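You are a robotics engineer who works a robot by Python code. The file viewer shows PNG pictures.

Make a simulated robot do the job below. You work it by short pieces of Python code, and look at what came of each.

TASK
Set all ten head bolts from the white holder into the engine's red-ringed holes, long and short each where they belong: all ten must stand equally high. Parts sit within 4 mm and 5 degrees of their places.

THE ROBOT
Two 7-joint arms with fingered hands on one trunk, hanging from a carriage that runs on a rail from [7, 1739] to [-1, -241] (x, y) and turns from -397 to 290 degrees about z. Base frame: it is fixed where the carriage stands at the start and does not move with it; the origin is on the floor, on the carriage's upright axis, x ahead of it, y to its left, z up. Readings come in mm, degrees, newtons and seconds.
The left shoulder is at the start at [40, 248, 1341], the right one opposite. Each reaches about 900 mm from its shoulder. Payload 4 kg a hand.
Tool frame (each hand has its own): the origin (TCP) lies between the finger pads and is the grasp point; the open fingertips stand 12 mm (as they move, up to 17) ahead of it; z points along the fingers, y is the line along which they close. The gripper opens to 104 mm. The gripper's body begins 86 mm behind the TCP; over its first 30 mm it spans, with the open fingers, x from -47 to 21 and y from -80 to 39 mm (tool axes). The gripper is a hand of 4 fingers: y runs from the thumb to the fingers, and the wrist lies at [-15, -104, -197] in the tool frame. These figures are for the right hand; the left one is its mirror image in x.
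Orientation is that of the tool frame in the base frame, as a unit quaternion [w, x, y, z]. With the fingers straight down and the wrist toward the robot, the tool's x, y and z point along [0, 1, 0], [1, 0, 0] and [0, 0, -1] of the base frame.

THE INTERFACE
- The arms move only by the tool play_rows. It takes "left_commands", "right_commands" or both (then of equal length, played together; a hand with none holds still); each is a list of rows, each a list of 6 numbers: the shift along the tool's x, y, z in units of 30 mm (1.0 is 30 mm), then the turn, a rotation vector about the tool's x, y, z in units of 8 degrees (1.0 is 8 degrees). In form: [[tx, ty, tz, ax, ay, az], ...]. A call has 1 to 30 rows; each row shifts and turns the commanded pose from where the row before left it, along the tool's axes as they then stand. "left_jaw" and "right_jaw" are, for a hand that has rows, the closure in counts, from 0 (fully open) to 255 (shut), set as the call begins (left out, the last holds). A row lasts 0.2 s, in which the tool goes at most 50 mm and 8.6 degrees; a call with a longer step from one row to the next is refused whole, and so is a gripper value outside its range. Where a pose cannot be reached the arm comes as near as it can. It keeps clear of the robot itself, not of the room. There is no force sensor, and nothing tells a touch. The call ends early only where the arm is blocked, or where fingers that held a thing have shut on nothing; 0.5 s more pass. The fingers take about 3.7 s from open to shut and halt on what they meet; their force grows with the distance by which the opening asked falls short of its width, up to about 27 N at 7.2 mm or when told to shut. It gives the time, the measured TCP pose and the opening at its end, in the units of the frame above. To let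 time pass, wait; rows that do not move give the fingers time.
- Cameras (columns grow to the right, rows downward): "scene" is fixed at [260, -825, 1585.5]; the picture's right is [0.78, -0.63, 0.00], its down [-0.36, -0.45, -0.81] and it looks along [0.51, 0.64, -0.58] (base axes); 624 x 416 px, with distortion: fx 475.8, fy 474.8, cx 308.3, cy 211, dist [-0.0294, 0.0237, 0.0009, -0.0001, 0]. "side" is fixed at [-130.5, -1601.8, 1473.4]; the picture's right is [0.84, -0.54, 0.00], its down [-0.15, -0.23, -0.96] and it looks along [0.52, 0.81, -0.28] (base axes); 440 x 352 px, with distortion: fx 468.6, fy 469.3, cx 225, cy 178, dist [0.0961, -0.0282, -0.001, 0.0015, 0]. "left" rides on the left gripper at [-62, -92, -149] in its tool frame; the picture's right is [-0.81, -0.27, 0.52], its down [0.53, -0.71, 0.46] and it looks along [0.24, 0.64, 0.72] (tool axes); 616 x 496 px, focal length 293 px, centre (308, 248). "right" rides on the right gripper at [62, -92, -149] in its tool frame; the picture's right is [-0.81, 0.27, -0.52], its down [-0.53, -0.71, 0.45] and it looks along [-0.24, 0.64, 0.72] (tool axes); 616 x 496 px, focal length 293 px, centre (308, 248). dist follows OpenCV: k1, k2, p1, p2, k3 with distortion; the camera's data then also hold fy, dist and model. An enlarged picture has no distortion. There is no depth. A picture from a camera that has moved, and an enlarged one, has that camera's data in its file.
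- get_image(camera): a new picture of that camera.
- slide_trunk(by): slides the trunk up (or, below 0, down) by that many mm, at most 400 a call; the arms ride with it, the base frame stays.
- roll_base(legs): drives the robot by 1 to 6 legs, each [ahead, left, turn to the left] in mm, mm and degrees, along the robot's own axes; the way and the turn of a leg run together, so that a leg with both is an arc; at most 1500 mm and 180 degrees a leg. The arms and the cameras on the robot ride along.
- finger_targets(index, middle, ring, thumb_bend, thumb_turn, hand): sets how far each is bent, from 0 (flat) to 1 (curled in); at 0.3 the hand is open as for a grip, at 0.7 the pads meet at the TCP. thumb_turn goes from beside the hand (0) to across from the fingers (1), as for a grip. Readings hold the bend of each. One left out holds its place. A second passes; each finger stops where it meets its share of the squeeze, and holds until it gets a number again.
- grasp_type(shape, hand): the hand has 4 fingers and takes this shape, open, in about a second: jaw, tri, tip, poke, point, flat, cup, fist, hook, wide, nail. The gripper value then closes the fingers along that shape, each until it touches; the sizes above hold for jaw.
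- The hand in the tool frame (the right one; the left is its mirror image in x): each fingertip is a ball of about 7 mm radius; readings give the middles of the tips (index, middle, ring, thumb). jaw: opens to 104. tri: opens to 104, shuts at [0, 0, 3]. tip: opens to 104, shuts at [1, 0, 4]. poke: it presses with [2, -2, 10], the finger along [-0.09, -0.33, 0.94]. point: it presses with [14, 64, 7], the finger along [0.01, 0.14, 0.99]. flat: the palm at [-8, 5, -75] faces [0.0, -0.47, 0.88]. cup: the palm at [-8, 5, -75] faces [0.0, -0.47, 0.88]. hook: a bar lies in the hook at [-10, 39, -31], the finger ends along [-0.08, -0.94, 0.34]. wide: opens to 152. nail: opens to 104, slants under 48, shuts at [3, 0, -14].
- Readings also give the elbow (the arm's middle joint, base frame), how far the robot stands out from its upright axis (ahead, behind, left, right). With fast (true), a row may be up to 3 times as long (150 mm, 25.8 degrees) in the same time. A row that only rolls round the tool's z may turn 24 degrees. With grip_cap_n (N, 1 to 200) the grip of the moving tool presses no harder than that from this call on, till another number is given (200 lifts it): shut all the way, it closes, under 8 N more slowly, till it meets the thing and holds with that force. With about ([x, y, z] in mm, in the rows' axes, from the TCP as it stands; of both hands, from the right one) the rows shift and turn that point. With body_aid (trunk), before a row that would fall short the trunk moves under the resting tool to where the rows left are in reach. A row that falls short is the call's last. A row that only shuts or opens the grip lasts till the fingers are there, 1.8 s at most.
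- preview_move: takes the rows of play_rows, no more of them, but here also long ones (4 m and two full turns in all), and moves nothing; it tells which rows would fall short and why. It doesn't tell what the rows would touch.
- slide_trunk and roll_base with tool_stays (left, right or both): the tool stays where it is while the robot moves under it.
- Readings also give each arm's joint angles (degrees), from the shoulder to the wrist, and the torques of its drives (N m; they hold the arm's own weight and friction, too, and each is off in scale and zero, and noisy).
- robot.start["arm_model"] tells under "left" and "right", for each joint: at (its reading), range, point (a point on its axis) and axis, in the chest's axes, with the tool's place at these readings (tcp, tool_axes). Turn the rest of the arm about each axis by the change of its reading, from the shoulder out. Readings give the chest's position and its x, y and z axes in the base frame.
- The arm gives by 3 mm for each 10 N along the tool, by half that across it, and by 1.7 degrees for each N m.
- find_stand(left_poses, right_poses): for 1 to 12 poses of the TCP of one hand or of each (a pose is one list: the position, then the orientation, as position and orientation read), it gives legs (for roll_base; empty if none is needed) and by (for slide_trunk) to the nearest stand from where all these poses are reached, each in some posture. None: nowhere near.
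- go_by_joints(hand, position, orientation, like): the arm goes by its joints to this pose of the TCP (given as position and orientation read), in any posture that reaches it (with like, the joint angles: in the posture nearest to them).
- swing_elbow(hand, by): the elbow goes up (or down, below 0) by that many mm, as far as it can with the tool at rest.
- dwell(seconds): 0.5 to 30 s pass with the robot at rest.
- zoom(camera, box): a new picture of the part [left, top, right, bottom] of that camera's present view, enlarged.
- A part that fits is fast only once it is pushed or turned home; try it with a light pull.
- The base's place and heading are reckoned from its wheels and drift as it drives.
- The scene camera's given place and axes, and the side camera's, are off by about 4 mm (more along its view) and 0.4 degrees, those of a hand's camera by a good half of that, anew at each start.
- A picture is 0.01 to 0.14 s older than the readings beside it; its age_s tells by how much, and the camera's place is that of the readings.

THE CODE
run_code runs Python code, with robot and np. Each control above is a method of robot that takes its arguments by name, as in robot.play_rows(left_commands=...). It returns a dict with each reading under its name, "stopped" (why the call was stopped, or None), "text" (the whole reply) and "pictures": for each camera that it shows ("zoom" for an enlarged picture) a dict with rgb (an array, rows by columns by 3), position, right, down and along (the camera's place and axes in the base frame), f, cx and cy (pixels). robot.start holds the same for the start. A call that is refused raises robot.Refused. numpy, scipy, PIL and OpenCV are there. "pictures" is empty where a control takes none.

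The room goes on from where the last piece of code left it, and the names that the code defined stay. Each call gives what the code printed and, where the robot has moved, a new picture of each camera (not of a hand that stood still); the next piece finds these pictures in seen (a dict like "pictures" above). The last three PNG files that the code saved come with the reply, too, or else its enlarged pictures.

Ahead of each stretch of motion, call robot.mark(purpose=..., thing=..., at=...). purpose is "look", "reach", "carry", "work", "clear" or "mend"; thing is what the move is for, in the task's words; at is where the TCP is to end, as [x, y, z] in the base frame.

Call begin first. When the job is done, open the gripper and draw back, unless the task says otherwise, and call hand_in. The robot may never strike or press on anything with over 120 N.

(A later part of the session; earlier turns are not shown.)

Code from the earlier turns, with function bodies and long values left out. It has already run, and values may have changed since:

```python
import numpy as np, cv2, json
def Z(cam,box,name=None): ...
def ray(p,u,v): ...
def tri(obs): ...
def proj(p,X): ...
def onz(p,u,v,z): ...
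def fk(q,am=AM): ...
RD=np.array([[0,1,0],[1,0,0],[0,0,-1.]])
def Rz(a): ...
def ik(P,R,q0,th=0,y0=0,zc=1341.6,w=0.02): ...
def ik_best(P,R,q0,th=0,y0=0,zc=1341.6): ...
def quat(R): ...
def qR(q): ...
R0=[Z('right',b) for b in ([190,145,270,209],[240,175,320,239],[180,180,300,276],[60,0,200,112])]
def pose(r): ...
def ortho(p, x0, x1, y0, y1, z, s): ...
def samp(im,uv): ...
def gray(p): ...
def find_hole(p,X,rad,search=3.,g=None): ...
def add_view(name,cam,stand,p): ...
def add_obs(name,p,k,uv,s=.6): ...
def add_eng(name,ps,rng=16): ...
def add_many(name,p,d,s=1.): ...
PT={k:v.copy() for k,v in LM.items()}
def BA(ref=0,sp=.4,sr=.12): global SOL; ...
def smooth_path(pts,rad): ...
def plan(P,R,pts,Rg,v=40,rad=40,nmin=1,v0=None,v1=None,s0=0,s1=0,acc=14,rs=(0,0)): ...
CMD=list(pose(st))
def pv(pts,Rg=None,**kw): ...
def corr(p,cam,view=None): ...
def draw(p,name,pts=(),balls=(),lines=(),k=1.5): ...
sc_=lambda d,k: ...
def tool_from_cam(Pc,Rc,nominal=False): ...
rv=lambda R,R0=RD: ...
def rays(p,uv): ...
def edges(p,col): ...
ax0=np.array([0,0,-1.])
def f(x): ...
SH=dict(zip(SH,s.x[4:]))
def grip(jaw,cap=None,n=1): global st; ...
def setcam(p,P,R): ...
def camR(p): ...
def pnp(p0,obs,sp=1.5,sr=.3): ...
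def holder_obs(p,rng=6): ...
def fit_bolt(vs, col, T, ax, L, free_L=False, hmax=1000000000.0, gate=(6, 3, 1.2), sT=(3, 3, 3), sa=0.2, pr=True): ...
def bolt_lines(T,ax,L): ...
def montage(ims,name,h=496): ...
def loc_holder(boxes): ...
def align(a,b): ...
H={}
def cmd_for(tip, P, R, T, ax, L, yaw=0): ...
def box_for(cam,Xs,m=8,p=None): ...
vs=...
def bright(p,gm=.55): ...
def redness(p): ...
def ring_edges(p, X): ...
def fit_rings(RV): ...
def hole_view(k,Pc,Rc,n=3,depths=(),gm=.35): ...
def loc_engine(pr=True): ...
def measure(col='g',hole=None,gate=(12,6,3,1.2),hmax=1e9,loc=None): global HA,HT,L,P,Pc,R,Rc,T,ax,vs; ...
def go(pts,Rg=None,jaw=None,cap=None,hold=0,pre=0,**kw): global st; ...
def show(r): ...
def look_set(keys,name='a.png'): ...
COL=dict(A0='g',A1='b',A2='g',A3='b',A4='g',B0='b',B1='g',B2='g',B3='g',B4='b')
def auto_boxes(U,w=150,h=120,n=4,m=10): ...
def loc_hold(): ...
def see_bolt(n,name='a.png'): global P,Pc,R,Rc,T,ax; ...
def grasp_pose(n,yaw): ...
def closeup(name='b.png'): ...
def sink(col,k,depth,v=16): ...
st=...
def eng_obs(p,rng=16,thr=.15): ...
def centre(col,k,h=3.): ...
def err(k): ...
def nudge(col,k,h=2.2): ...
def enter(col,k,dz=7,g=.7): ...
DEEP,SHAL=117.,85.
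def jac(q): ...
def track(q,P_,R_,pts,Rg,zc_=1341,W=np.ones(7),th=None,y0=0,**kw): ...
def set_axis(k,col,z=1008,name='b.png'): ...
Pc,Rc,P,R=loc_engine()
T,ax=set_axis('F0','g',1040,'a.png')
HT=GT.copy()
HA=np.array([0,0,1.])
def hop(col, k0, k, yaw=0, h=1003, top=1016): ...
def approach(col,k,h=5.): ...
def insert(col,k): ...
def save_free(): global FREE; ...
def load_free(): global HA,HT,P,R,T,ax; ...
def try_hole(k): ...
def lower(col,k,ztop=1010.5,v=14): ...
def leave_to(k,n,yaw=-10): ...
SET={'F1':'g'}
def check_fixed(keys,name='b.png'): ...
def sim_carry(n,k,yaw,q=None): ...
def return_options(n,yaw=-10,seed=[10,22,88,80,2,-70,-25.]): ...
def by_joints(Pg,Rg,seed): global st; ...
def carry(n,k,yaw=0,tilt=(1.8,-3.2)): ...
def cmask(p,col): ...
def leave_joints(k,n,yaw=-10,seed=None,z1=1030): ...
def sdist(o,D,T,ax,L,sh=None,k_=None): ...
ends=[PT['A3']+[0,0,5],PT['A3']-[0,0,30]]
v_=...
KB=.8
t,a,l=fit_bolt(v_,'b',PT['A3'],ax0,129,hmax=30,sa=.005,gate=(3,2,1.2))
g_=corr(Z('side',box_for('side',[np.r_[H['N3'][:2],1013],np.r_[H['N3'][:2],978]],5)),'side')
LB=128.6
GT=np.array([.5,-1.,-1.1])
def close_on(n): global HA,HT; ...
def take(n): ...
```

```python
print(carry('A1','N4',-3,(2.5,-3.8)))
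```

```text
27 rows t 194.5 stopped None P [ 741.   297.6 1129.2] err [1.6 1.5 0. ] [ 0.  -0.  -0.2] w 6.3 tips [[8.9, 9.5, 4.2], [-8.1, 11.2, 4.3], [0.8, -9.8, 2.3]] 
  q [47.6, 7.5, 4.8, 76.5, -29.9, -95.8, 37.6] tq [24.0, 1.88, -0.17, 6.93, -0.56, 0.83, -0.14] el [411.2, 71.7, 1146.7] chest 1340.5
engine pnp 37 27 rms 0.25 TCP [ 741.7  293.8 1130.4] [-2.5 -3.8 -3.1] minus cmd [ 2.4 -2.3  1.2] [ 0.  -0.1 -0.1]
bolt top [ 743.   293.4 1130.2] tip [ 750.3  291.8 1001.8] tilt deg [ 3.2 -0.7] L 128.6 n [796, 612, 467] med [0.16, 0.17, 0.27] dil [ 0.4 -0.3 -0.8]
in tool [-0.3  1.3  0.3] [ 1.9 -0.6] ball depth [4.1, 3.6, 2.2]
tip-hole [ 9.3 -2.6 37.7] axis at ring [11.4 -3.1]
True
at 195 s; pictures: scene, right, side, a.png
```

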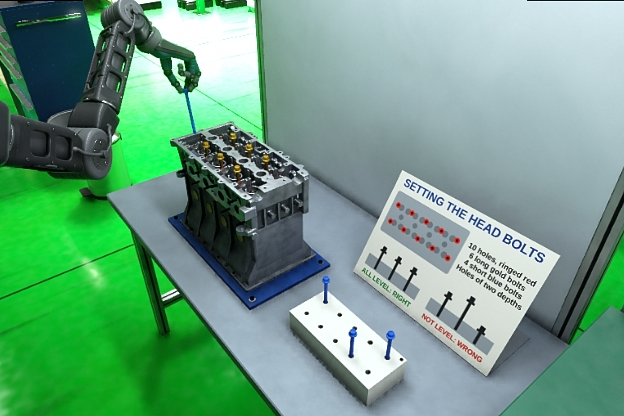

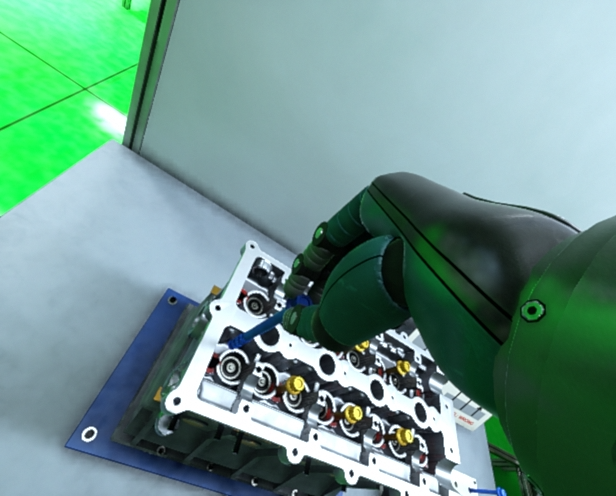

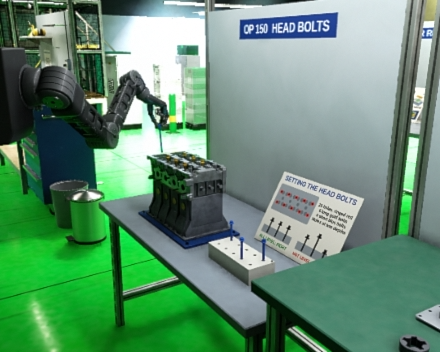

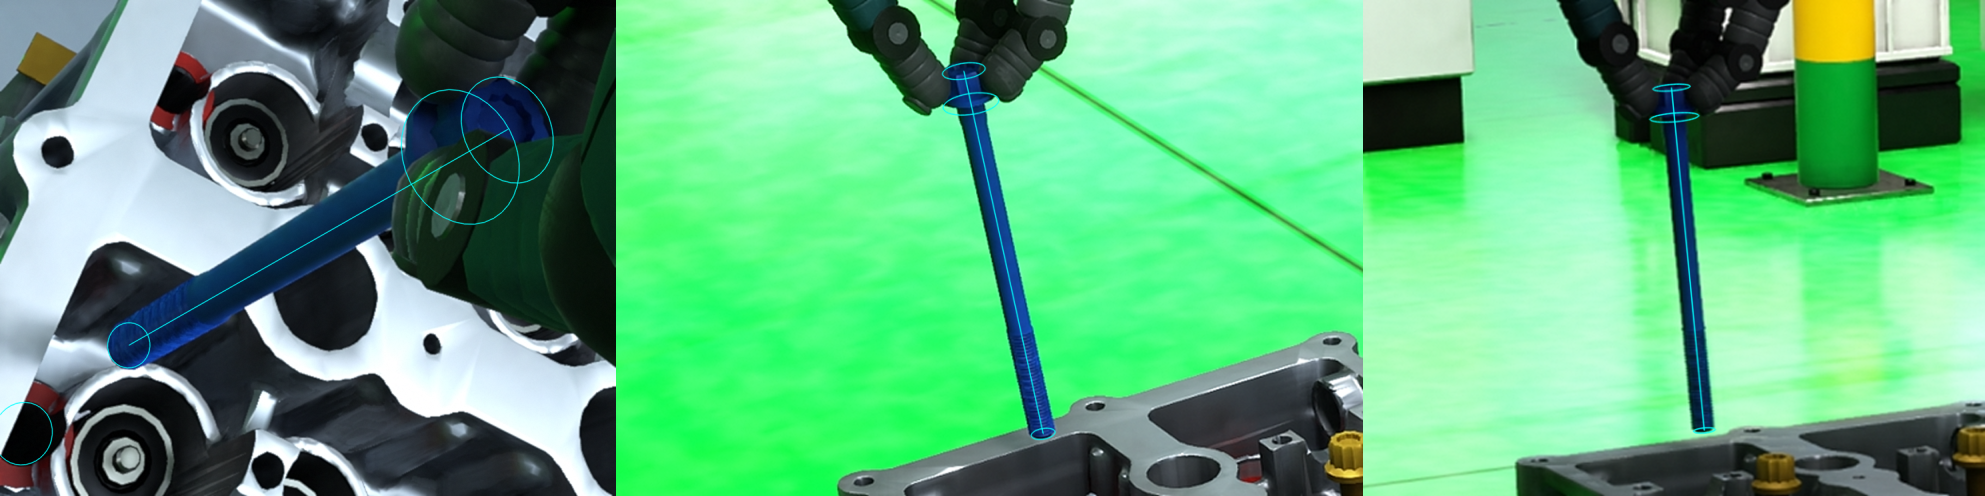

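```python
def cmask(p,col):
    a=cv2.GaussianBlur(np.asarray(p['rgb']).astype(np.float32),(0,0),.7);r_,g_,b_=a[...,0],a[...,1],a[...,2]
    if col=='g': m=(r_>1.6*b_+6)&(g_>1.35*b_+5)&(r_>(.5 if a.shape[0]==496 else .68)*g_)&(g_>.55*r_)
    else: m=(b_>2.2*r_+10)&(b_>1.12*g_+4)
    return cv2.morphologyEx(m.astype(np.uint8),cv2.MORPH_OPEN,np.ones((3,3),np.uint8))
measure('b','N4')
fit_bolt(vs,'b',T,ax,LB,free_L=True)
ok=insert('b','N4');print(ok)
montage([np.dstack([cmask(p,'b')*255]*3) for p in vs],'c.png',250)
```

```text
engine pnp 37 27 rms 0.26 TCP [ 741.7  293.8 1130.4] [-2.5 -3.8 -3.1] minus cmd [ 2.3 -2.3  1.2] [ 0.1 -0.1 -0.1]
bolt top [ 743.1  293.6 1130.1] tip [ 750.3  291.8 1001.7] tilt deg [ 3.2 -0.8] L 128.6 n [826, 607, 499] med [0.16, 0.15, 0.25] dil [ 0.4 -0.2 -0.6]
in tool [-0.1  1.4  0.4] [ 1.8 -0.7] ball depth [4.0, 3.6, 2.1]
tip-hole [ 9.3 -2.7 37.6] axis at ring [11.4 -3.2]
bolt top [ 743.1  293.6 1130.3] tip [ 750.3  291.7 1001.6] tilt deg [ 3.2 -0.8] L 129.0 n [824, 614, 497] med [0.16, 0.15, 0.23] dil [ 0.4 -0.2 -0.6]
6 rows t 195.9 stopped None P [ 736.4  296.8 1096. ] err [-0.8 -0.1 -0.9] [ 0.1  0.  -0.1] w 6.3 tips [[8.9, 9.5, 4.2], [-9.0, 10.3, 3.6], [0.8, -9.8, 2.3]] 
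  q [45.6, 11.9, 0.5, 74.6, -21.3, -96.3, 42.8] tq [23.58, 2.99, 0.69, 7.01, -0.61, 0.72, -0.18] el [422.6, 54.5, 1140.9] chest 1339.8
engine pnp 29 21 rms 0.31 TCP [ 738.1  294.9 1095.9] [-1.8 -0.4 -3. ] minus cmd [ 1. -2. -1.] [ 0.1  0.1 -0.1]
bolt top [ 739.4  295.  1096.3] tip [739.4 294.6 967.7] tilt deg [ 0.  -0.2] L 128.6 n [817, 600, 463] med [0.18, 0.2, 0.26] dil [ 0.4 -0.2 -0.6]
in tool [ 0.1  1.2 -0.4] [ 1.6 -0.4] ball depth [4.7, 3.6, 2.8]
tip-hole [-1.5  0.2  3.5] axis at ring [-1.5  0.2]
3 rows t 196.7 stopped None P [ 738.1  296.1 1095. ] err [-0.5 -0.5 -0.9] [ 0.1  0.  -0.1] w 6.7 tips [[8.9, 9.5, 4.2], [-9.2, 10.7, 2.3], [0.8, -9.8, 2.3]] 
  q [45.7, 12.0, 0.6, 74.3, -21.2, -96.1, 42.7] tq [24.7, 3.27, 0.69, 6.99, -0.54, 0.69, -0.2] el [423.9, 50.8, 1138.4] chest 1339.8
engine pnp 29 21 rms 0.37 TCP [ 740.   294.3 1095.8] [-1.8 -0.4 -3. ] minus cmd [ 1.3 -2.3 -0.1] [ 0.1  0.1 -0.1]
bolt top [ 740.9  294.2 1096.3] tip [742.  288.5 967.9] tilt deg [ 0.5 -2.5] L 128.6 n [806, 616, 441] med [0.2, 0.21, 0.36] dil [ 0.4 -0.2 -0.4]
in tool [-0.1  0.9 -0.5] [-0.7  0.2] ball depth [4.7, 3.0, 2.8]
tip-hole [ 1.  -6.   3.7] axis at ring [ 1.  -6.1]
5 rows t 197.9 stopped None P [ 738.5  303.  1094.9] err [1.  0.6 0.3] [ 0.1  0.  -0.1] w 6.7 tips [[8.9, 9.5, 4.2], [-9.2, 10.7, 2.3], [-0.1, -10.0, 3.6]] 
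  q [46.4, 11.5, 0.3, 73.1, -21.5, -95.6, 43.3] tq [24.5, 2.67, 0.34, 6.82, -0.65, 0.69, -0.13] el [423.0, 52.7, 1141.5] chest 1339.8
engine pnp 28 21 rms 0.34 TCP [ 739.5  300.2 1094.8] [-1.8 -0.4 -3. ] minus cmd [ 1.9 -2.3  0.2] [ 0.1  0.1 -0.1]
bolt top [ 740.7  299.8 1095.5] tip [741.8 294.6 967. ] tilt deg [ 0.5 -2.3] L 128.6 n [791, 588, 455] med [0.19, 0.21, 0.22] dil [ 0.4 -0.2 -0.7]
in tool [-0.3  1.3 -0.6] [-0.5  0.1] ball depth [4.8, 3.0, 4.2]
tip-hole [0.8 0.2 2.9] axis at ring [0.8 0.1]
4 rows t 199.1 stopped None P [ 736.5  301.7 1084.8] err [-0.4 -0.5  0. ] [ 0.  -0.1 -0.1] w 6.6 tips [[8.9, 9.5, 4.2], [-9.2, 10.7, 2.3], [-0.1, -10.0, 3.6]] 
  q [45.3, 12.7, -1.3, 73.1, -19.8, -95.1, 44.9] tq [23.83, 2.62, 0.97, 7.02, -0.57, 0.61, -0.19] el [425.1, 46.9, 1142.7] chest 1340.1
engine pnp 35 21 rms 0.36 TCP [ 739.   299.3 1085.3] [-1.8 -0.5 -3.1] minus cmd [ 2.1 -2.9  0.6] [ 0.  -0.  -0.1]
bolt top [ 740.1  298.7 1085.6] tip [741.9 293.5 957.1] tilt deg [ 0.8 -2.3] L 128.6 n [733, 580, 451] med [0.15, 0.18, 0.25] dil [ 0.4 -0.1 -0.6]
in tool [-0.5  1.2 -0.3] [-0.5  0.3] ball depth [4.4, 2.7, 3.8]
tip-hole [ 0.9 -0.9 -7. ] axis at ring [ 0.8 -0.6]
== depth 7.0
True
at 199 s; pictures: scene, right, side, a.png, c.png
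```

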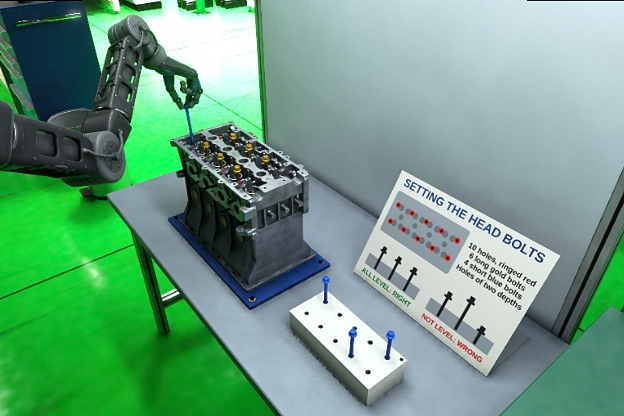

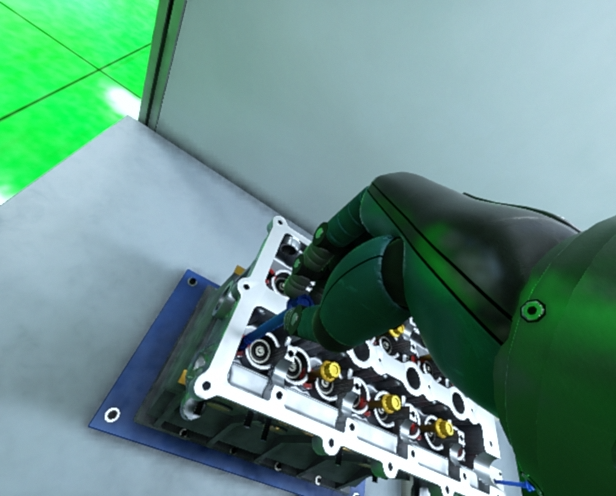

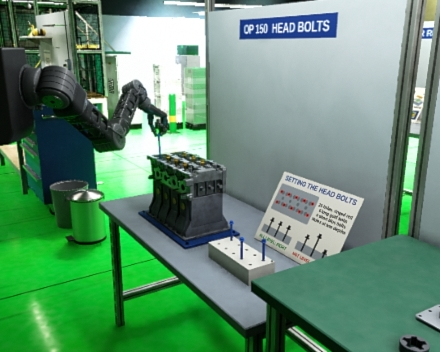

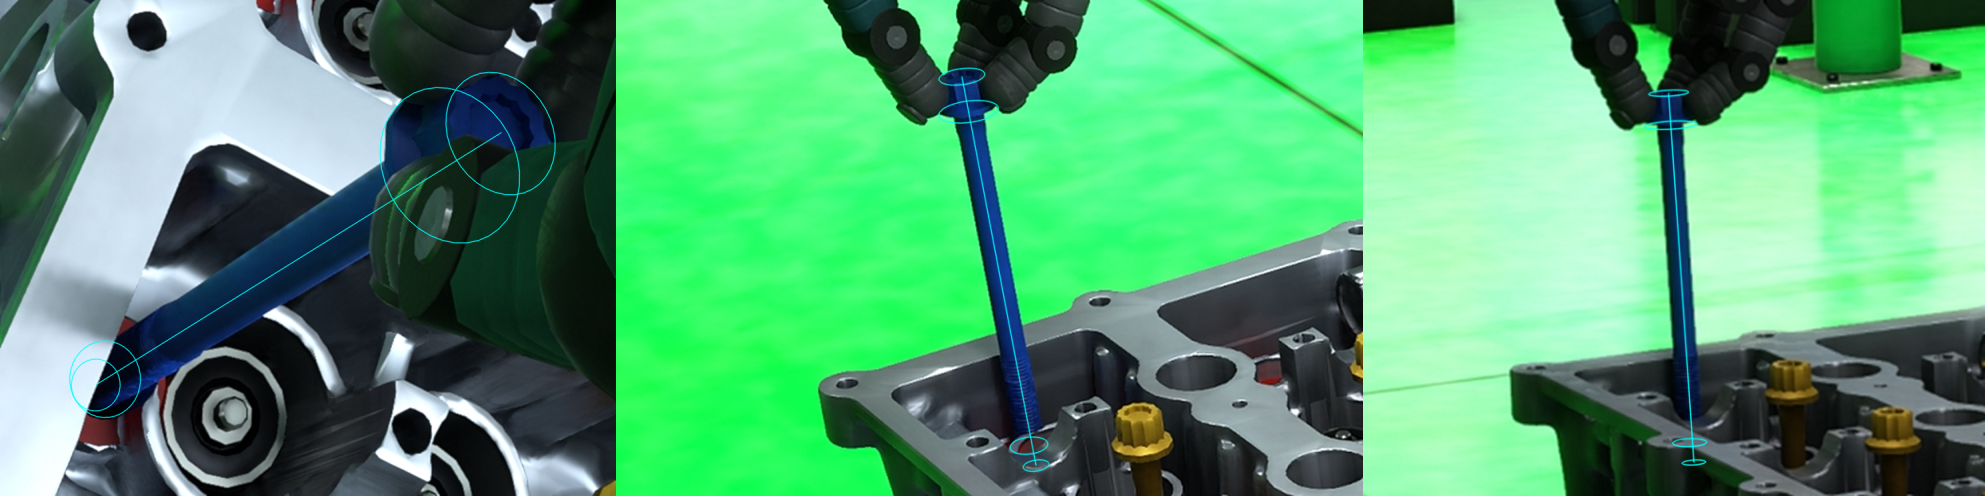

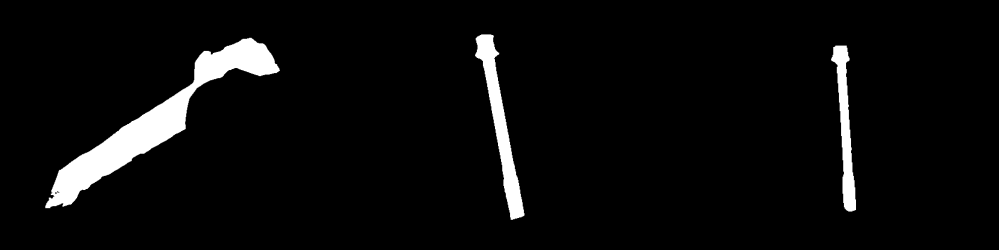

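```python
def home_short(k):
    d=sink('b',k,SHAL-2,v=22);SET[k]='b';return d>SHAL-6
if home_short('N4'):
    leave_to('N4','B0',0)
    sim_carry('B0','F4',0)
```

```text
6 rows t 200.5 stopped None P [ 736.7  298.5 1010.2] err [-1.1  0.6  1.3] [ 0.1 -0.3 -0.1] w 6.6 tips [[8.9, 9.5, 4.2], [-9.2, 10.7, 2.3], [-0.1, -10.0, 3.6]] 
  q [38.5, 12.0, 0.6, 71.7, -18.9, -86.5, 48.8] tq [22.47, 3.6, 0.77, 6.97, -0.58, 0.71, -0.15] el [408.6, 32.7, 1113.1] chest 1340.1
engine pnp 6 6 rms 0.23 TCP [ 737.7  295.3 1010. ] [ 0.4 -0.1 -3. ] minus cmd [-0.  -2.7  1.1] [ 0.  -0.4 -0.1]
bolt top [ 738.3  295.3 1011.1] tip [742.3 291.9 882.6] tilt deg [ 1.8 -1.5] L 128.6 n [463, 390, 246] med [0.26, 0.17, 0.31] dil [ 0.1  0.  -0.2]
in tool [ 0.1  0.6 -1. ] [-1.9  1.8] ball depth [5.2, 4.0, 4.3]
tip-hole [  1.3  -2.6 -81.6] axis at ring [-1.2 -0.4]
== depth 81.6 of 83.0 asked
t 201.9 stopped None P [ 736.8  298.5 1010.2] err [-1.   0.6  1.3] [ 0.1 -0.3 -0.1] w 27.7 tips [[9.2, 20.6, 4.0], [-9.3, 20.9, 2.3], [0.0, -21.9, 2.9]] 
  q [38.4, 12.0, 0.6, 71.7, -18.9, -86.5, 48.8] tq [22.55, 3.37, 0.76, 6.92, -0.58, 0.6, -0.16] el [408.6, 32.7, 1113.1] chest 1340.1
20 rows t 206.1 stopped None P [ 778.1 -233.6  859. ] err [ 0.7  0.5 -2.9] [0. 0. 0.] w 27.7 tips [[9.2, 20.6, 4.0], [-9.3, 20.9, 2.3], [0.0, -21.9, 2.9]] 
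  q [-7.7, 20.0, 60.7, 83.0, 20.0, -59.8, -5.4] tq [3.81, 12.05, 2.01, 7.21, 0.02, 0.89, -0.14] el [320.0, -208.2, 1044.6] chest 1339.7
bolt top [ 741.6  293.6 1008.1] tip [742.6 293.7 879.5] tilt deg [0.4 0. ] L 128.6 n [276, 215] med [0.13, 0.21] dil [ 0.1 -0.2]
N4 == top z 1008.1 [ 0.6 -0.8]
holder pnp ['hA0', 'hB0', 'hB1', 'hB2', 'hB2', 'hB3', 'hB4'] rms 1.14 TCP [ 777.3 -234.6  860.8] [ 0.1 -0.2  0.1] minus cmd [-0.  -0.5 -1.1] [ 0.1 -0.2  0.1]
bolt top [ 776.8 -234.9  839.1] tip [ 777.2 -235.   710.5] tilt deg [ 0.2 -0.1] L 128.6 n [711, 449, 246] med [0.09, 0.1, 0.23] dil [0.1 0.  0. ]
in tool [-0.4 -0.6 21.8] [-0.2  0. ]
F4 0 [ 52.  23. -12.  48.  -4. -74.  49.] 13 [ 473.   27. 1180.]
at 206 s; pictures: scene, right, side, b.png, a.png
```

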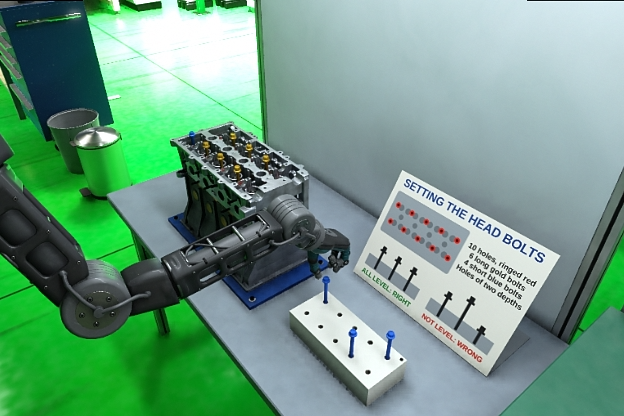

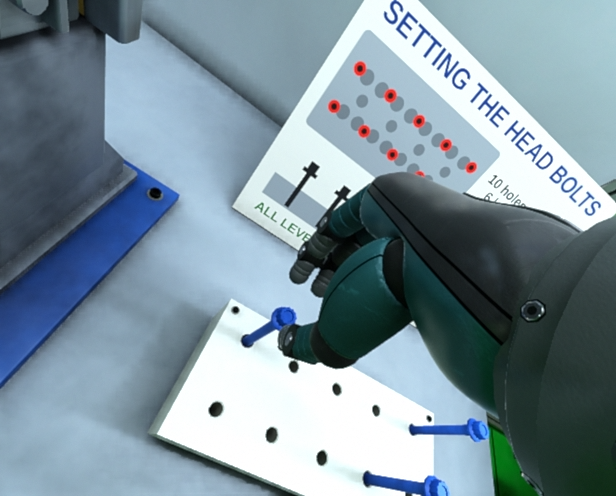

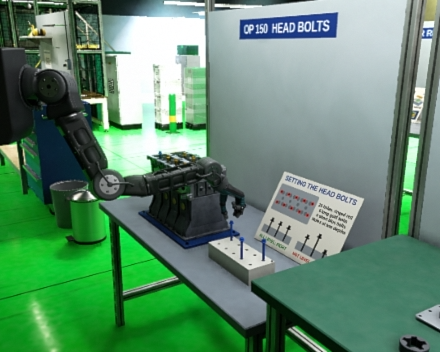

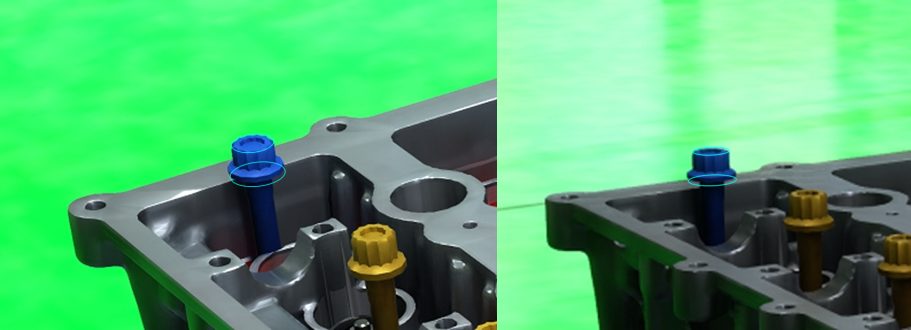

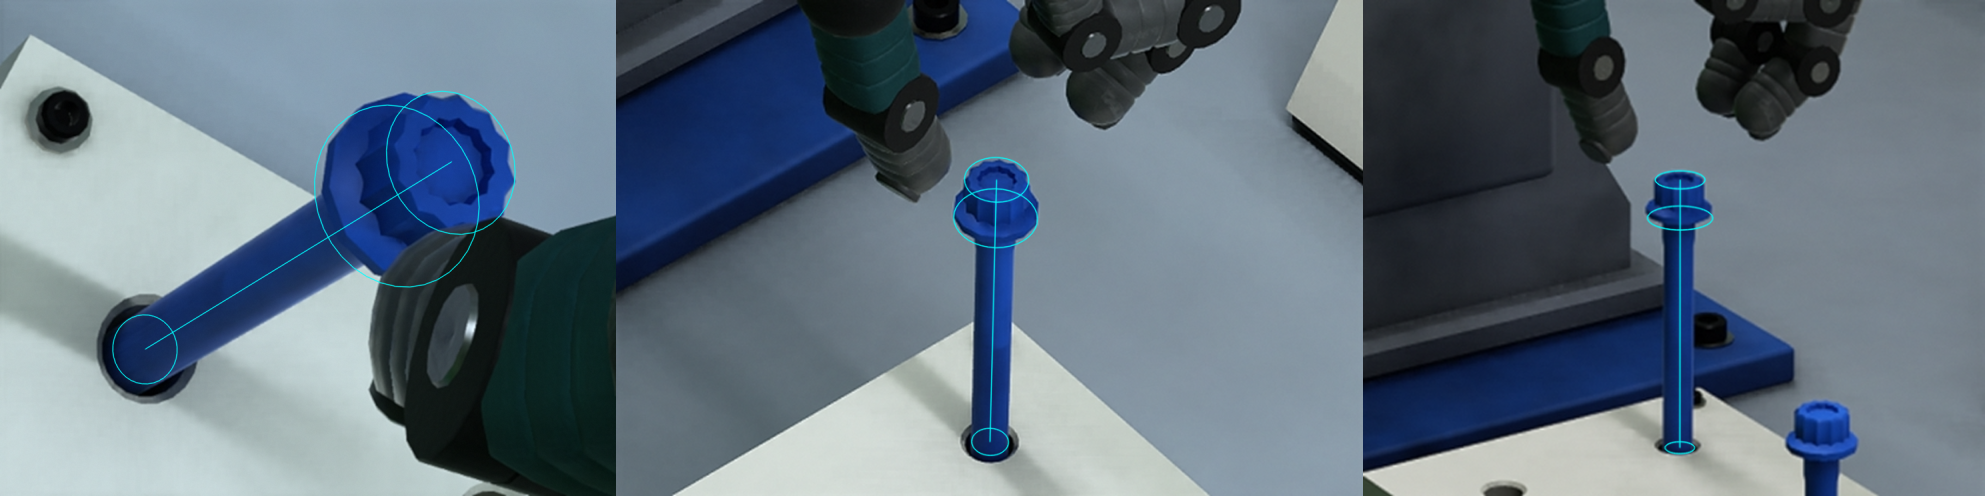

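```python
GT=np.array([.4,-.5,-1.3])
if take('B0'): print(carry('B0','F4',5,(1.5,-1.8)))
```

```text
4 rows t 207.0 stopped None P [ 776.5 -233.5  839.1] err [-0.8  1.3  0.3] [0. 0. 0.] w 27.7 tips [[9.2, 20.6, 4.0], [-9.3, 20.9, 2.3], [0.0, -21.9, 2.9]] 
  q [-7.4, 19.9, 60.2, 79.7, 20.3, -56.5, -6.4] tq [3.66, 11.88, 2.06, 7.04, 0.04, 0.89, -0.17] el [321.1, -206.3, 1043.8] chest 1339.7
holder pnp ['hB3', 'hA3', 'hB2', 'hB3', 'hB4', 'hA0', 'hB0'] rms 1.46 TCP [ 777.6 -236.1  839.2] [ 0.1 -0.2  0.1] minus cmd [ 0.2 -1.3  0.4] [ 0.1 -0.2  0.1]
bolt top [ 776.7 -234.9  839. ] tip [ 777.2 -235.1  710.4] tilt deg [ 0.2 -0.1] L 128.6 n [860, 449, 248] med [0.08, 0.1, 0.25] dil [0.1 0.  0. ]
in tool [ 1.1 -0.9  0.2] [-0.2 -0. ]
2 rows t 207.5 stopped None P [ 776.5 -232.8  836.9] err [-0.5  1.3 -0.5] [0. 0. 0.] w 27.7 tips [[9.2, 20.6, 4.0], [-9.3, 20.9, 2.3], [0.0, -21.9, 2.9]] 
  q [-7.3, 19.7, 60.1, 79.5, 20.0, -56.2, -6.3] tq [3.64, 11.85, 2.17, 7.13, 0.09, 0.87, -0.12] el [322.1, -208.7, 1047.5] chest 1339.7
holder pnp ['hB2', 'hB3', 'hA3', 'hB3', 'hB4', 'hB0'] rms 1.48 TCP [ 777.4 -234.7  836.8] [ 0.1 -0.2  0.2] minus cmd [ 0.4 -0.5 -0.6] [ 0.1 -0.2  0.2]
bolt top [ 776.7 -235.1  839.2] tip [ 777.1 -235.1  710.6] tilt deg [0.2 0. ] L 128.6 n [876, 448, 249] med [0.08, 0.09, 0.22] dil [0.1 0.  0. ]
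in tool [-0.4 -0.7 -2.3] [-0.1 -0. ]
t 209.0 stopped None P [ 777.3 -234.4  838. ] err [ 0.3 -0.3  0.6] [ 0.1 -0.1  0. ] w 9.0 tips [[7.5, 9.9, 3.1], [-8.4, 12.1, 2.8], [0.2, -10.5, 2.7]] 
  q [-7.3, 19.7, 60.1, 79.7, 20.0, -56.2, -6.3] tq [2.47, 11.17, 1.76, 6.29, 0.1, 0.52, -0.16] el [322.1, -208.7, 1047.5] chest 1339.8
holder pnp ['hB2', 'hB3', 'hA3', 'hB2', 'hB3', 'hB4', 'hA0', 'hB0'] rms 1.38 TCP [ 777.8 -234.7  838.1] [ 0.1 -0.4  0.1] minus cmd [ 0.8 -0.6  0.6] [ 0.1 -0.4  0.1]
bolt top [ 779.  -234.8  839.4] tip [ 777.5 -235.1  710.9] tilt deg [-0.7 -0.1] L 128.6 n [661, 408, 220] med [0.09, 0.13, 0.21] dil [0.2 0.1 0. ]
in tool [-0.1  1.2 -1.4] [-0.2 -1. ]
26 rows t 214.5 stopped None P [ 821.1  295.5 1131.5] err [-0.2  0.   2.3] [-0.   0.1  0.1] w 6.9 tips [[8.3, 8.2, 3.4], [-10.0, 12.2, 3.8], [-1.5, -11.1, 3.1]] 
  q [58.1, 24.9, -11.5, 57.0, -2.1, -85.3, 39.3] tq [25.34, 4.22, 2.43, 7.04, -0.49, 0.8, -0.15] el [488.7, 31.1, 1209.9] chest 1339.7
engine pnp 16 16 rms 0.24 TCP [ 822.9  294.8 1130.7] [-1.4 -1.9  5.3] minus cmd [ 1.6 -0.7  1.6] [-0.  -0.   0.3]
bolt top [ 824.9  294.1 1130.9] tip [ 826.1  291.3 1002.3] tilt deg [ 0.5 -1.3] L 128.6 n [808, 626, 497] med [0.1, 0.15, 0.31] dil [ 0.3 -0.2 -0.5]
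in tool [-0.8  2.  -0. ] [ 0.2 -1.4] ball depth [3.3, 3.6, 3.5]
tip-hole [ 3.2 -2.7 38.2] axis at ring [ 3.5 -3.5]
True
at 215 s; pictures: scene, right, side, b.png, a.png
```

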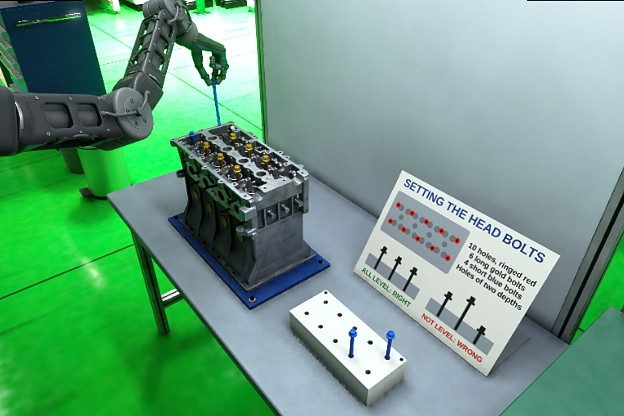

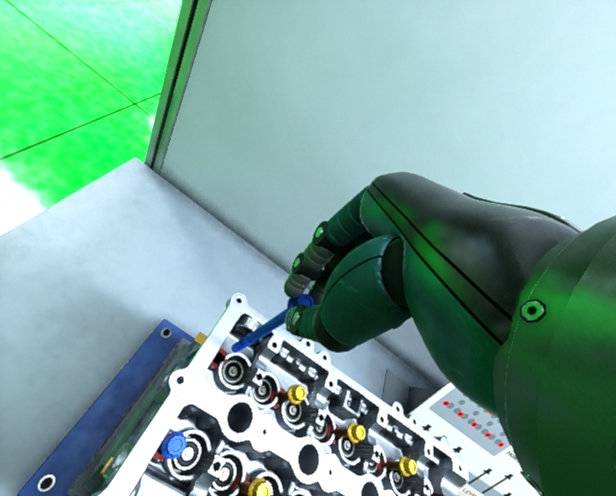

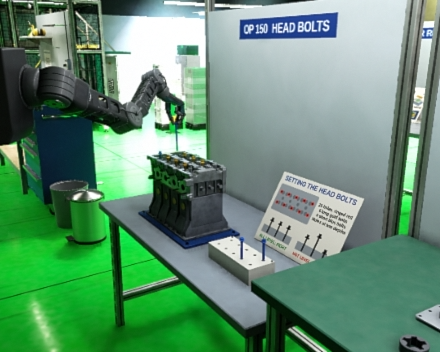

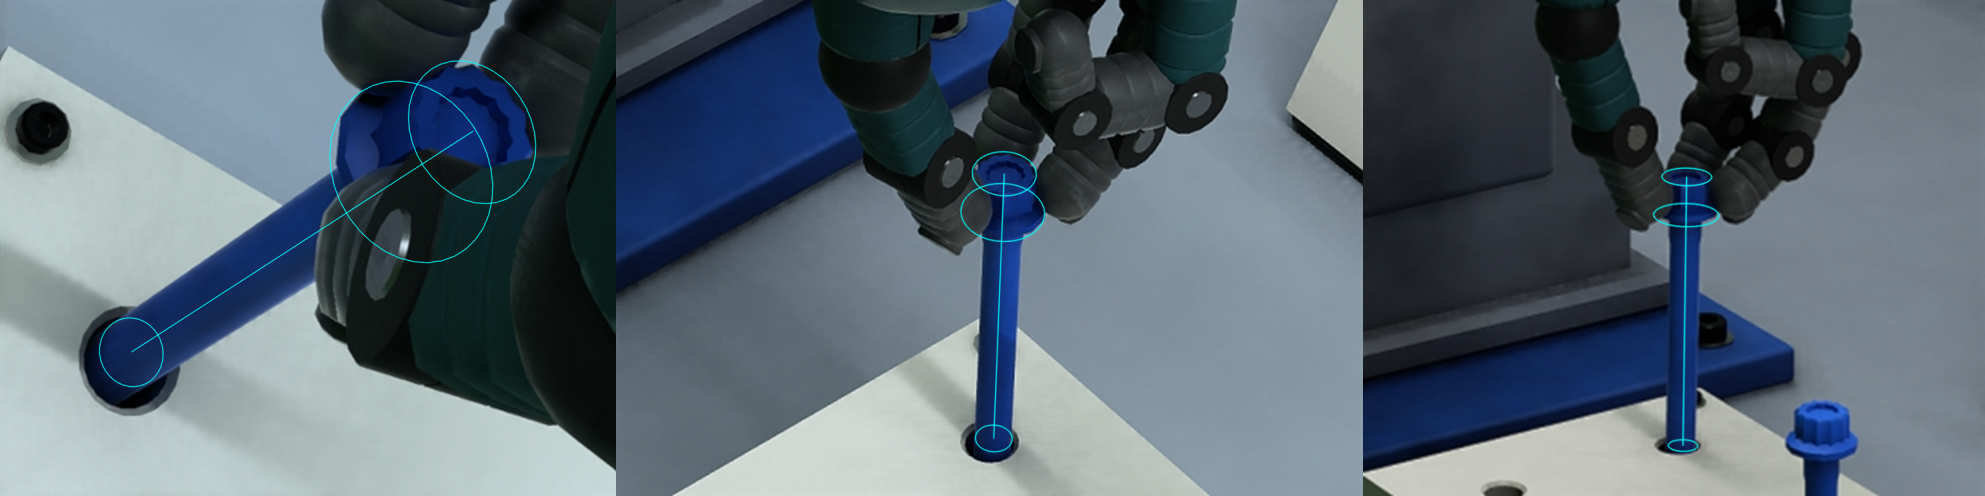

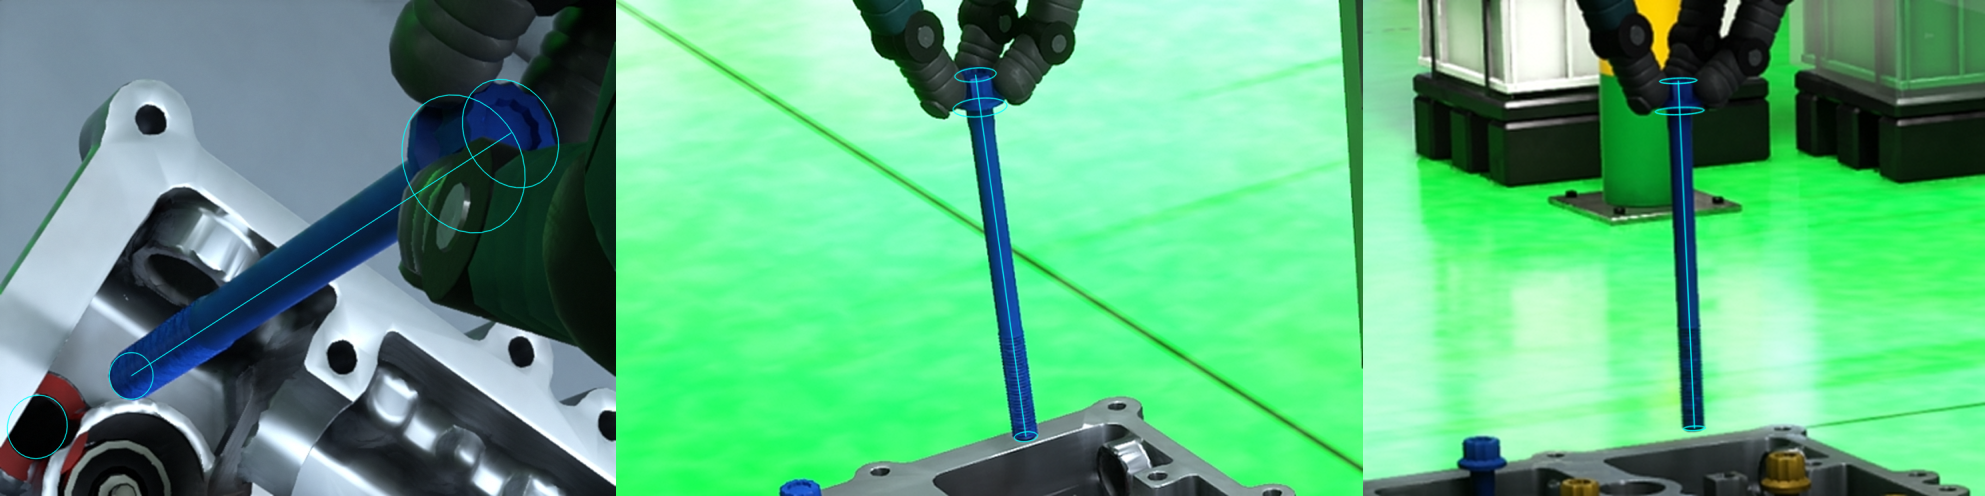

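```python
ok=insert('b','F4') and home_short('F4');print(ok)
if ok:
    for n,k in (('A3','N0'),('B4','F0'),('B4','N0'),('A3','F0')):
        Pg,Rg=grasp_pose(n,-12);c=CMD[0];m=c+(Pg-c)*(-150-c[1])/(Pg[1]-c[1])
        q_,mm,el=track(st['right_joint angles'],c,CMD[1],[np.r_[c[:2],1066],np.r_[m[:2],1066],Pg+[0,0,115],Pg],Rg,rad=[30,90,60])
        E_=np.r_[H[k][:2],1010];m=Pg+(E_-Pg)*(-165-Pg[1])/(E_[1]-Pg[1])
        q2,m2,e2=track(q_,Pg,Rg,[np.r_[Pg[:2],1053],np.r_[m[:2],1160],np.r_[E_[:2],1160],E_],RD,rad=[45,70,28])
        print(n,q_.round(),round(mm),k,q2.round(),round(m2),e2.round())
```

```text
6 rows t 215.8 stopped None P [ 819.5  295.3 1095.5] err [ 0.3  0.1 -0.6] [-0.2 -0.2  0.2] w 6.9 tips [[8.3, 8.2, 3.4], [-10.0, 12.2, 3.8], [-1.5, -11.1, 3.1]] 
  q [53.8, 24.9, -10.4, 58.3, -1.8, -82.3, 41.0] tq [25.09, 4.0, 2.25, 6.62, -0.61, 0.75, -0.11] el [483.8, 20.0, 1188.9] chest 1339.7
engine pnp 18 13 rms 0.35 TCP [ 820.9  292.1 1095.4] [-0.3 -1.8  5.2] minus cmd [ 1.7 -3.1 -0.7] [-0.2 -0.4  0.2]
bolt top [ 822.8  291.2 1095.5] tip [823.4 291.  966.9] tilt deg [ 0.3 -0.1] L 128.6 n [851, 614, 442] med [0.14, 0.23, 0.21] dil [ 0.4 -0.2 -0.6]
in tool [-1.1  1.9 -0.1] [ 0.3 -1.5] ball depth [3.4, 3.6, 3.5]
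tip-hole [ 0.5 -2.9  2.8] axis at ring [ 0.5 -2.9]
3 rows t 216.5 stopped None P [ 818.3  298.5 1095.2] err [-0.3  0.5 -0.6] [-0.2 -0.2  0.2] w 6.9 tips [[8.3, 8.2, 3.4], [-10.0, 12.2, 3.8], [-1.5, -11.1, 3.1]] 
  q [54.3, 24.5, -10.6, 57.6, -2.0, -82.1, 41.3] tq [25.74, 4.08, 2.02, 6.54, -0.65, 0.66, -0.11] el [480.8, 26.9, 1193.0] chest 1339.7
engine pnp 16 14 rms 0.33 TCP [ 820.1  296.1 1095.2] [-0.3 -1.7  5.2] minus cmd [ 1.5 -1.9 -0.6] [-0.1 -0.3  0.2]
bolt top [ 822.   295.4 1095.7] tip [822.6 295.1 967.1] tilt deg [ 0.3 -0.1] L 128.6 n [841, 613, 456] med [0.17, 0.27, 0.22] dil [ 0.3 -0.1 -0.6]
in tool [-0.9  1.8 -0.5] [ 0.2 -1.4] ball depth [3.8, 4.0, 3.9]
tip-hole [-0.3  1.2  3. ] axis at ring [-0.3  1.2]
3 rows t 217.2 stopped None P [ 817.7  297.4 1094.5] err [-1.1  0.7 -0.8] [-0.3 -0.2  0.2] w 7.5 tips [[8.3, 8.2, 3.4], [-8.9, 12.1, 3.2], [-0.1, -10.1, 3.4]] 
  q [54.1, 24.6, -10.5, 58.0, -1.9, -82.2, 41.2] tq [25.05, 4.57, 2.37, 6.94, -0.49, 0.68, -0.14] el [479.3, 23.8, 1192.4] chest 1339.7
engine pnp 16 13 rms 0.27 TCP [ 820.2  294.9 1095.2] [-0.3 -1.8  5.2] minus cmd [ 1.4 -1.8 -0.1] [-0.2 -0.4  0.2]
bolt top [ 822.1  294.1 1095.5] tip [823.1 293.7 966.9] tilt deg [ 0.5 -0.2] L 128.6 n [885, 602, 457] med [0.13, 0.21, 0.2] dil [ 0.4 -0.1 -0.6]
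in tool [-0.9  1.8 -0.3] [ 0.2 -1.3] ball depth [3.5, 3.2, 3.9]
tip-hole [ 0.2 -0.2  2.8] axis at ring [ 0.2 -0.2]
4 rows t 218.3 stopped None P [ 819.   296.8 1084.7] err [ 0.4  0.  -0.8] [-0.3 -0.3  0.1] w 8.0 tips [[8.3, 8.2, 3.4], [-8.9, 12.1, 3.2], [-0.1, -10.1, 3.4]] 
  q [53.3, 24.5, -10.5, 57.7, -2.0, -81.3, 41.6] tq [25.14, 4.09, 2.32, 6.88, -0.64, 0.81, -0.11] el [480.5, 24.0, 1184.5] chest 1339.7
engine pnp 17 13 rms 0.27 TCP [ 819.7  294.3 1085.5] [-0.3 -1.7  5.2] minus cmd [ 1.1 -2.5 -0. ] [-0.2 -0.3  0.2]
bolt top [ 821.3  293.8 1086.2] tip [824.6 292.2 957.7] tilt deg [ 1.4 -0.7] L 128.6 n [737, 595, 434] med [0.13, 0.19, 0.21] dil [ 0.3 -0.1 -0.6]
in tool [-0.6  1.6 -0.7] [-0.4 -0.3] ball depth [4.0, 3.9, 4.2]
tip-hole [ 1.6 -1.7 -6.4] axis at ring [ 1.5 -1.6]
== depth 6.4
6 rows t 220.0 stopped None P [ 820.3  295.1 1009.8] err [ 0.1 -1.8  0.8] [ 0.  -0.2  0.1] w 8.0 tips [[8.3, 8.2, 3.4], [-8.9, 12.1, 3.2], [-0.1, -10.1, 3.4]] 
  q [49.9, 23.2, -9.7, 51.1, -2.1, -72.4, 43.9] tq [25.65, 4.44, 1.96, 7.13, -0.54, 0.67, -0.14] el [470.0, 19.3, 1169.4] chest 1339.7
engine pnp 9 6 rms 0.19 TCP [ 821.8  294.2 1009.8] [ 0.7 -0.3  5.2] minus cmd [ 1.5 -2.7  0.7] [ 0.1 -0.3  0.2]
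bolt top [ 822.8  294.1 1011. ] tip [825.2 290.7 882.5] tilt deg [ 1.1 -1.5] L 128.6 n [471, 381, 210] med [0.21, 0.21, 0.28] dil [ 0.1 -0.1 -0.2]
in tool [-0.2  1.  -1.3] [-2.3  0.6] ball depth [4.4, 4.9, 4.5]
tip-hole [  2.3  -3.3 -81.6] axis at ring [ 0.7 -1.1]
== depth 81.6 of 83.0 asked
True
A3 [-23.  20.  70.  79.  30. -52.  -3.] 23 N0 [-19.  46.  30. 111.  23. -81.  49.] 14 [ 397. -289. 1129.]
B4 [-18.  34.  72.  56.  35. -48. -13.] 25 F0 [ -8.  55.  21.  92.  29. -74.  45.] 22 [ 449. -265. 1160.]
B4 [-18.  34.  72.  56.  35. -48. -13.] 25 N0 [-18.  44.  30. 111.  22. -82.  47.] 14 [ 394. -284. 1122.]
A3 [-23.  20.  70.  79.  30. -52.  -3.] 23 F0 [ -9.  56.  21.  92.  30. -73.  47.] 20 [ 451. -270. 1167.]
at 220 s; pictures: scene, right, side, a.png
```

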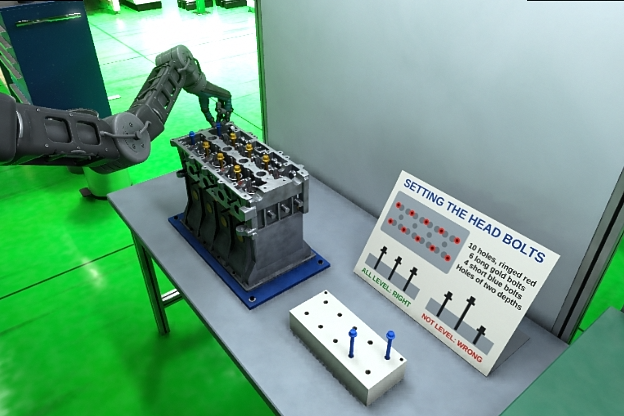

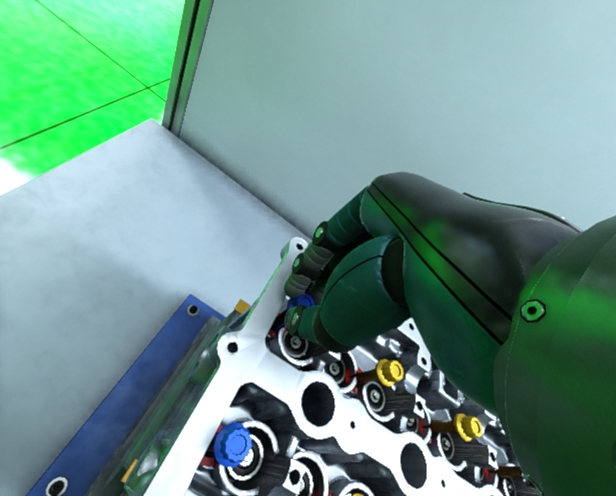

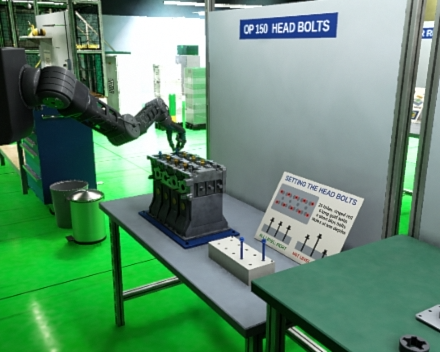

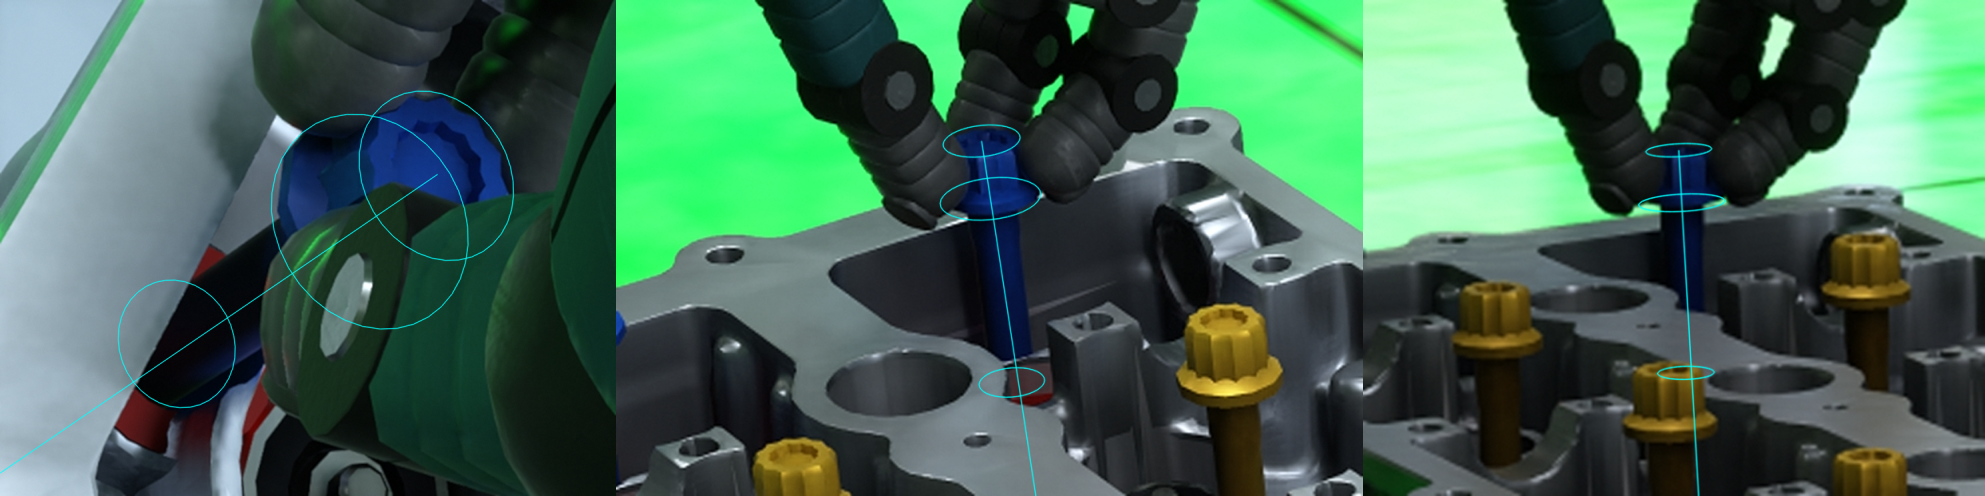

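```python
leave_to('F4','B4',-12)
sim_carry('B4','F0',0)
```

```text
t 221.3 stopped None P [ 820.3  295.3 1010.1] err [ 0.1 -1.6  1.1] [ 0.  -0.2  0.1] w 29.3 tips [[8.7, 19.6, 3.4], [-8.5, 20.9, 2.5], [0.6, -22.4, 3.0]] 
  q [49.9, 23.2, -9.7, 51.1, -2.1, -72.4, 43.9] tq [24.37, 4.68, 1.81, 6.78, -0.5, 0.65, -0.14] el [470.0, 19.3, 1169.4] chest 1339.7
24 rows t 226.4 stopped None P [ 774.  -432.7  858.7] err [-1.8  0.5 -2. ] [ 0.1 -0.1  0.2] w 29.4 tips [[8.7, 19.6, 3.4], [-8.5, 20.9, 2.5], [0.6, -22.4, 3.0]] 
  q [-20.4, 33.2, 72.0, 61.1, 35.5, -50.7, -10.2] tq [-2.37, 15.34, 3.3, 6.62, 0.06, 0.86, -0.1] el [345.0, -294.9, 1095.9] chest 1339.7
bolt top [ 823.9  293.9 1007.9] tip [825.  293.9 879.3] tilt deg [ 0.5 -0. ] L 128.6 n [278, 194] med [0.14, 0.18] dil [ 0.  -0.2]
F4 == top z 1007.9 [ 1. -0.]
holder pnp ['hA2', 'hA3', 'hB2', 'hB3', 'hA3', 'hB3', 'hB4', 'hB1'] rms 1.19 TCP [ 773.9 -434.1  859. ] [  0.   -0.3 -11.9] minus cmd [-1.9 -0.9 -1.7] [ 0.  -0.3  0.1]
bolt top [ 775.2 -435.3  839.5] tip [ 775.3 -434.8  710.9] tilt deg [0.  0.2] L 128.6 n [731, 476, 397] med [0.12, 0.12, 0.28] dil [-0.   0.1 -0.1]
in tool [-0.9  1.4 19.5] [ 0.2 -0.3]
F0 0 [-10.  57.  20.  92.  31. -73.  48.] 23 [ 453. -272. 1172.]
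at 226 s; pictures: scene, right, side, b.png, a.png
```

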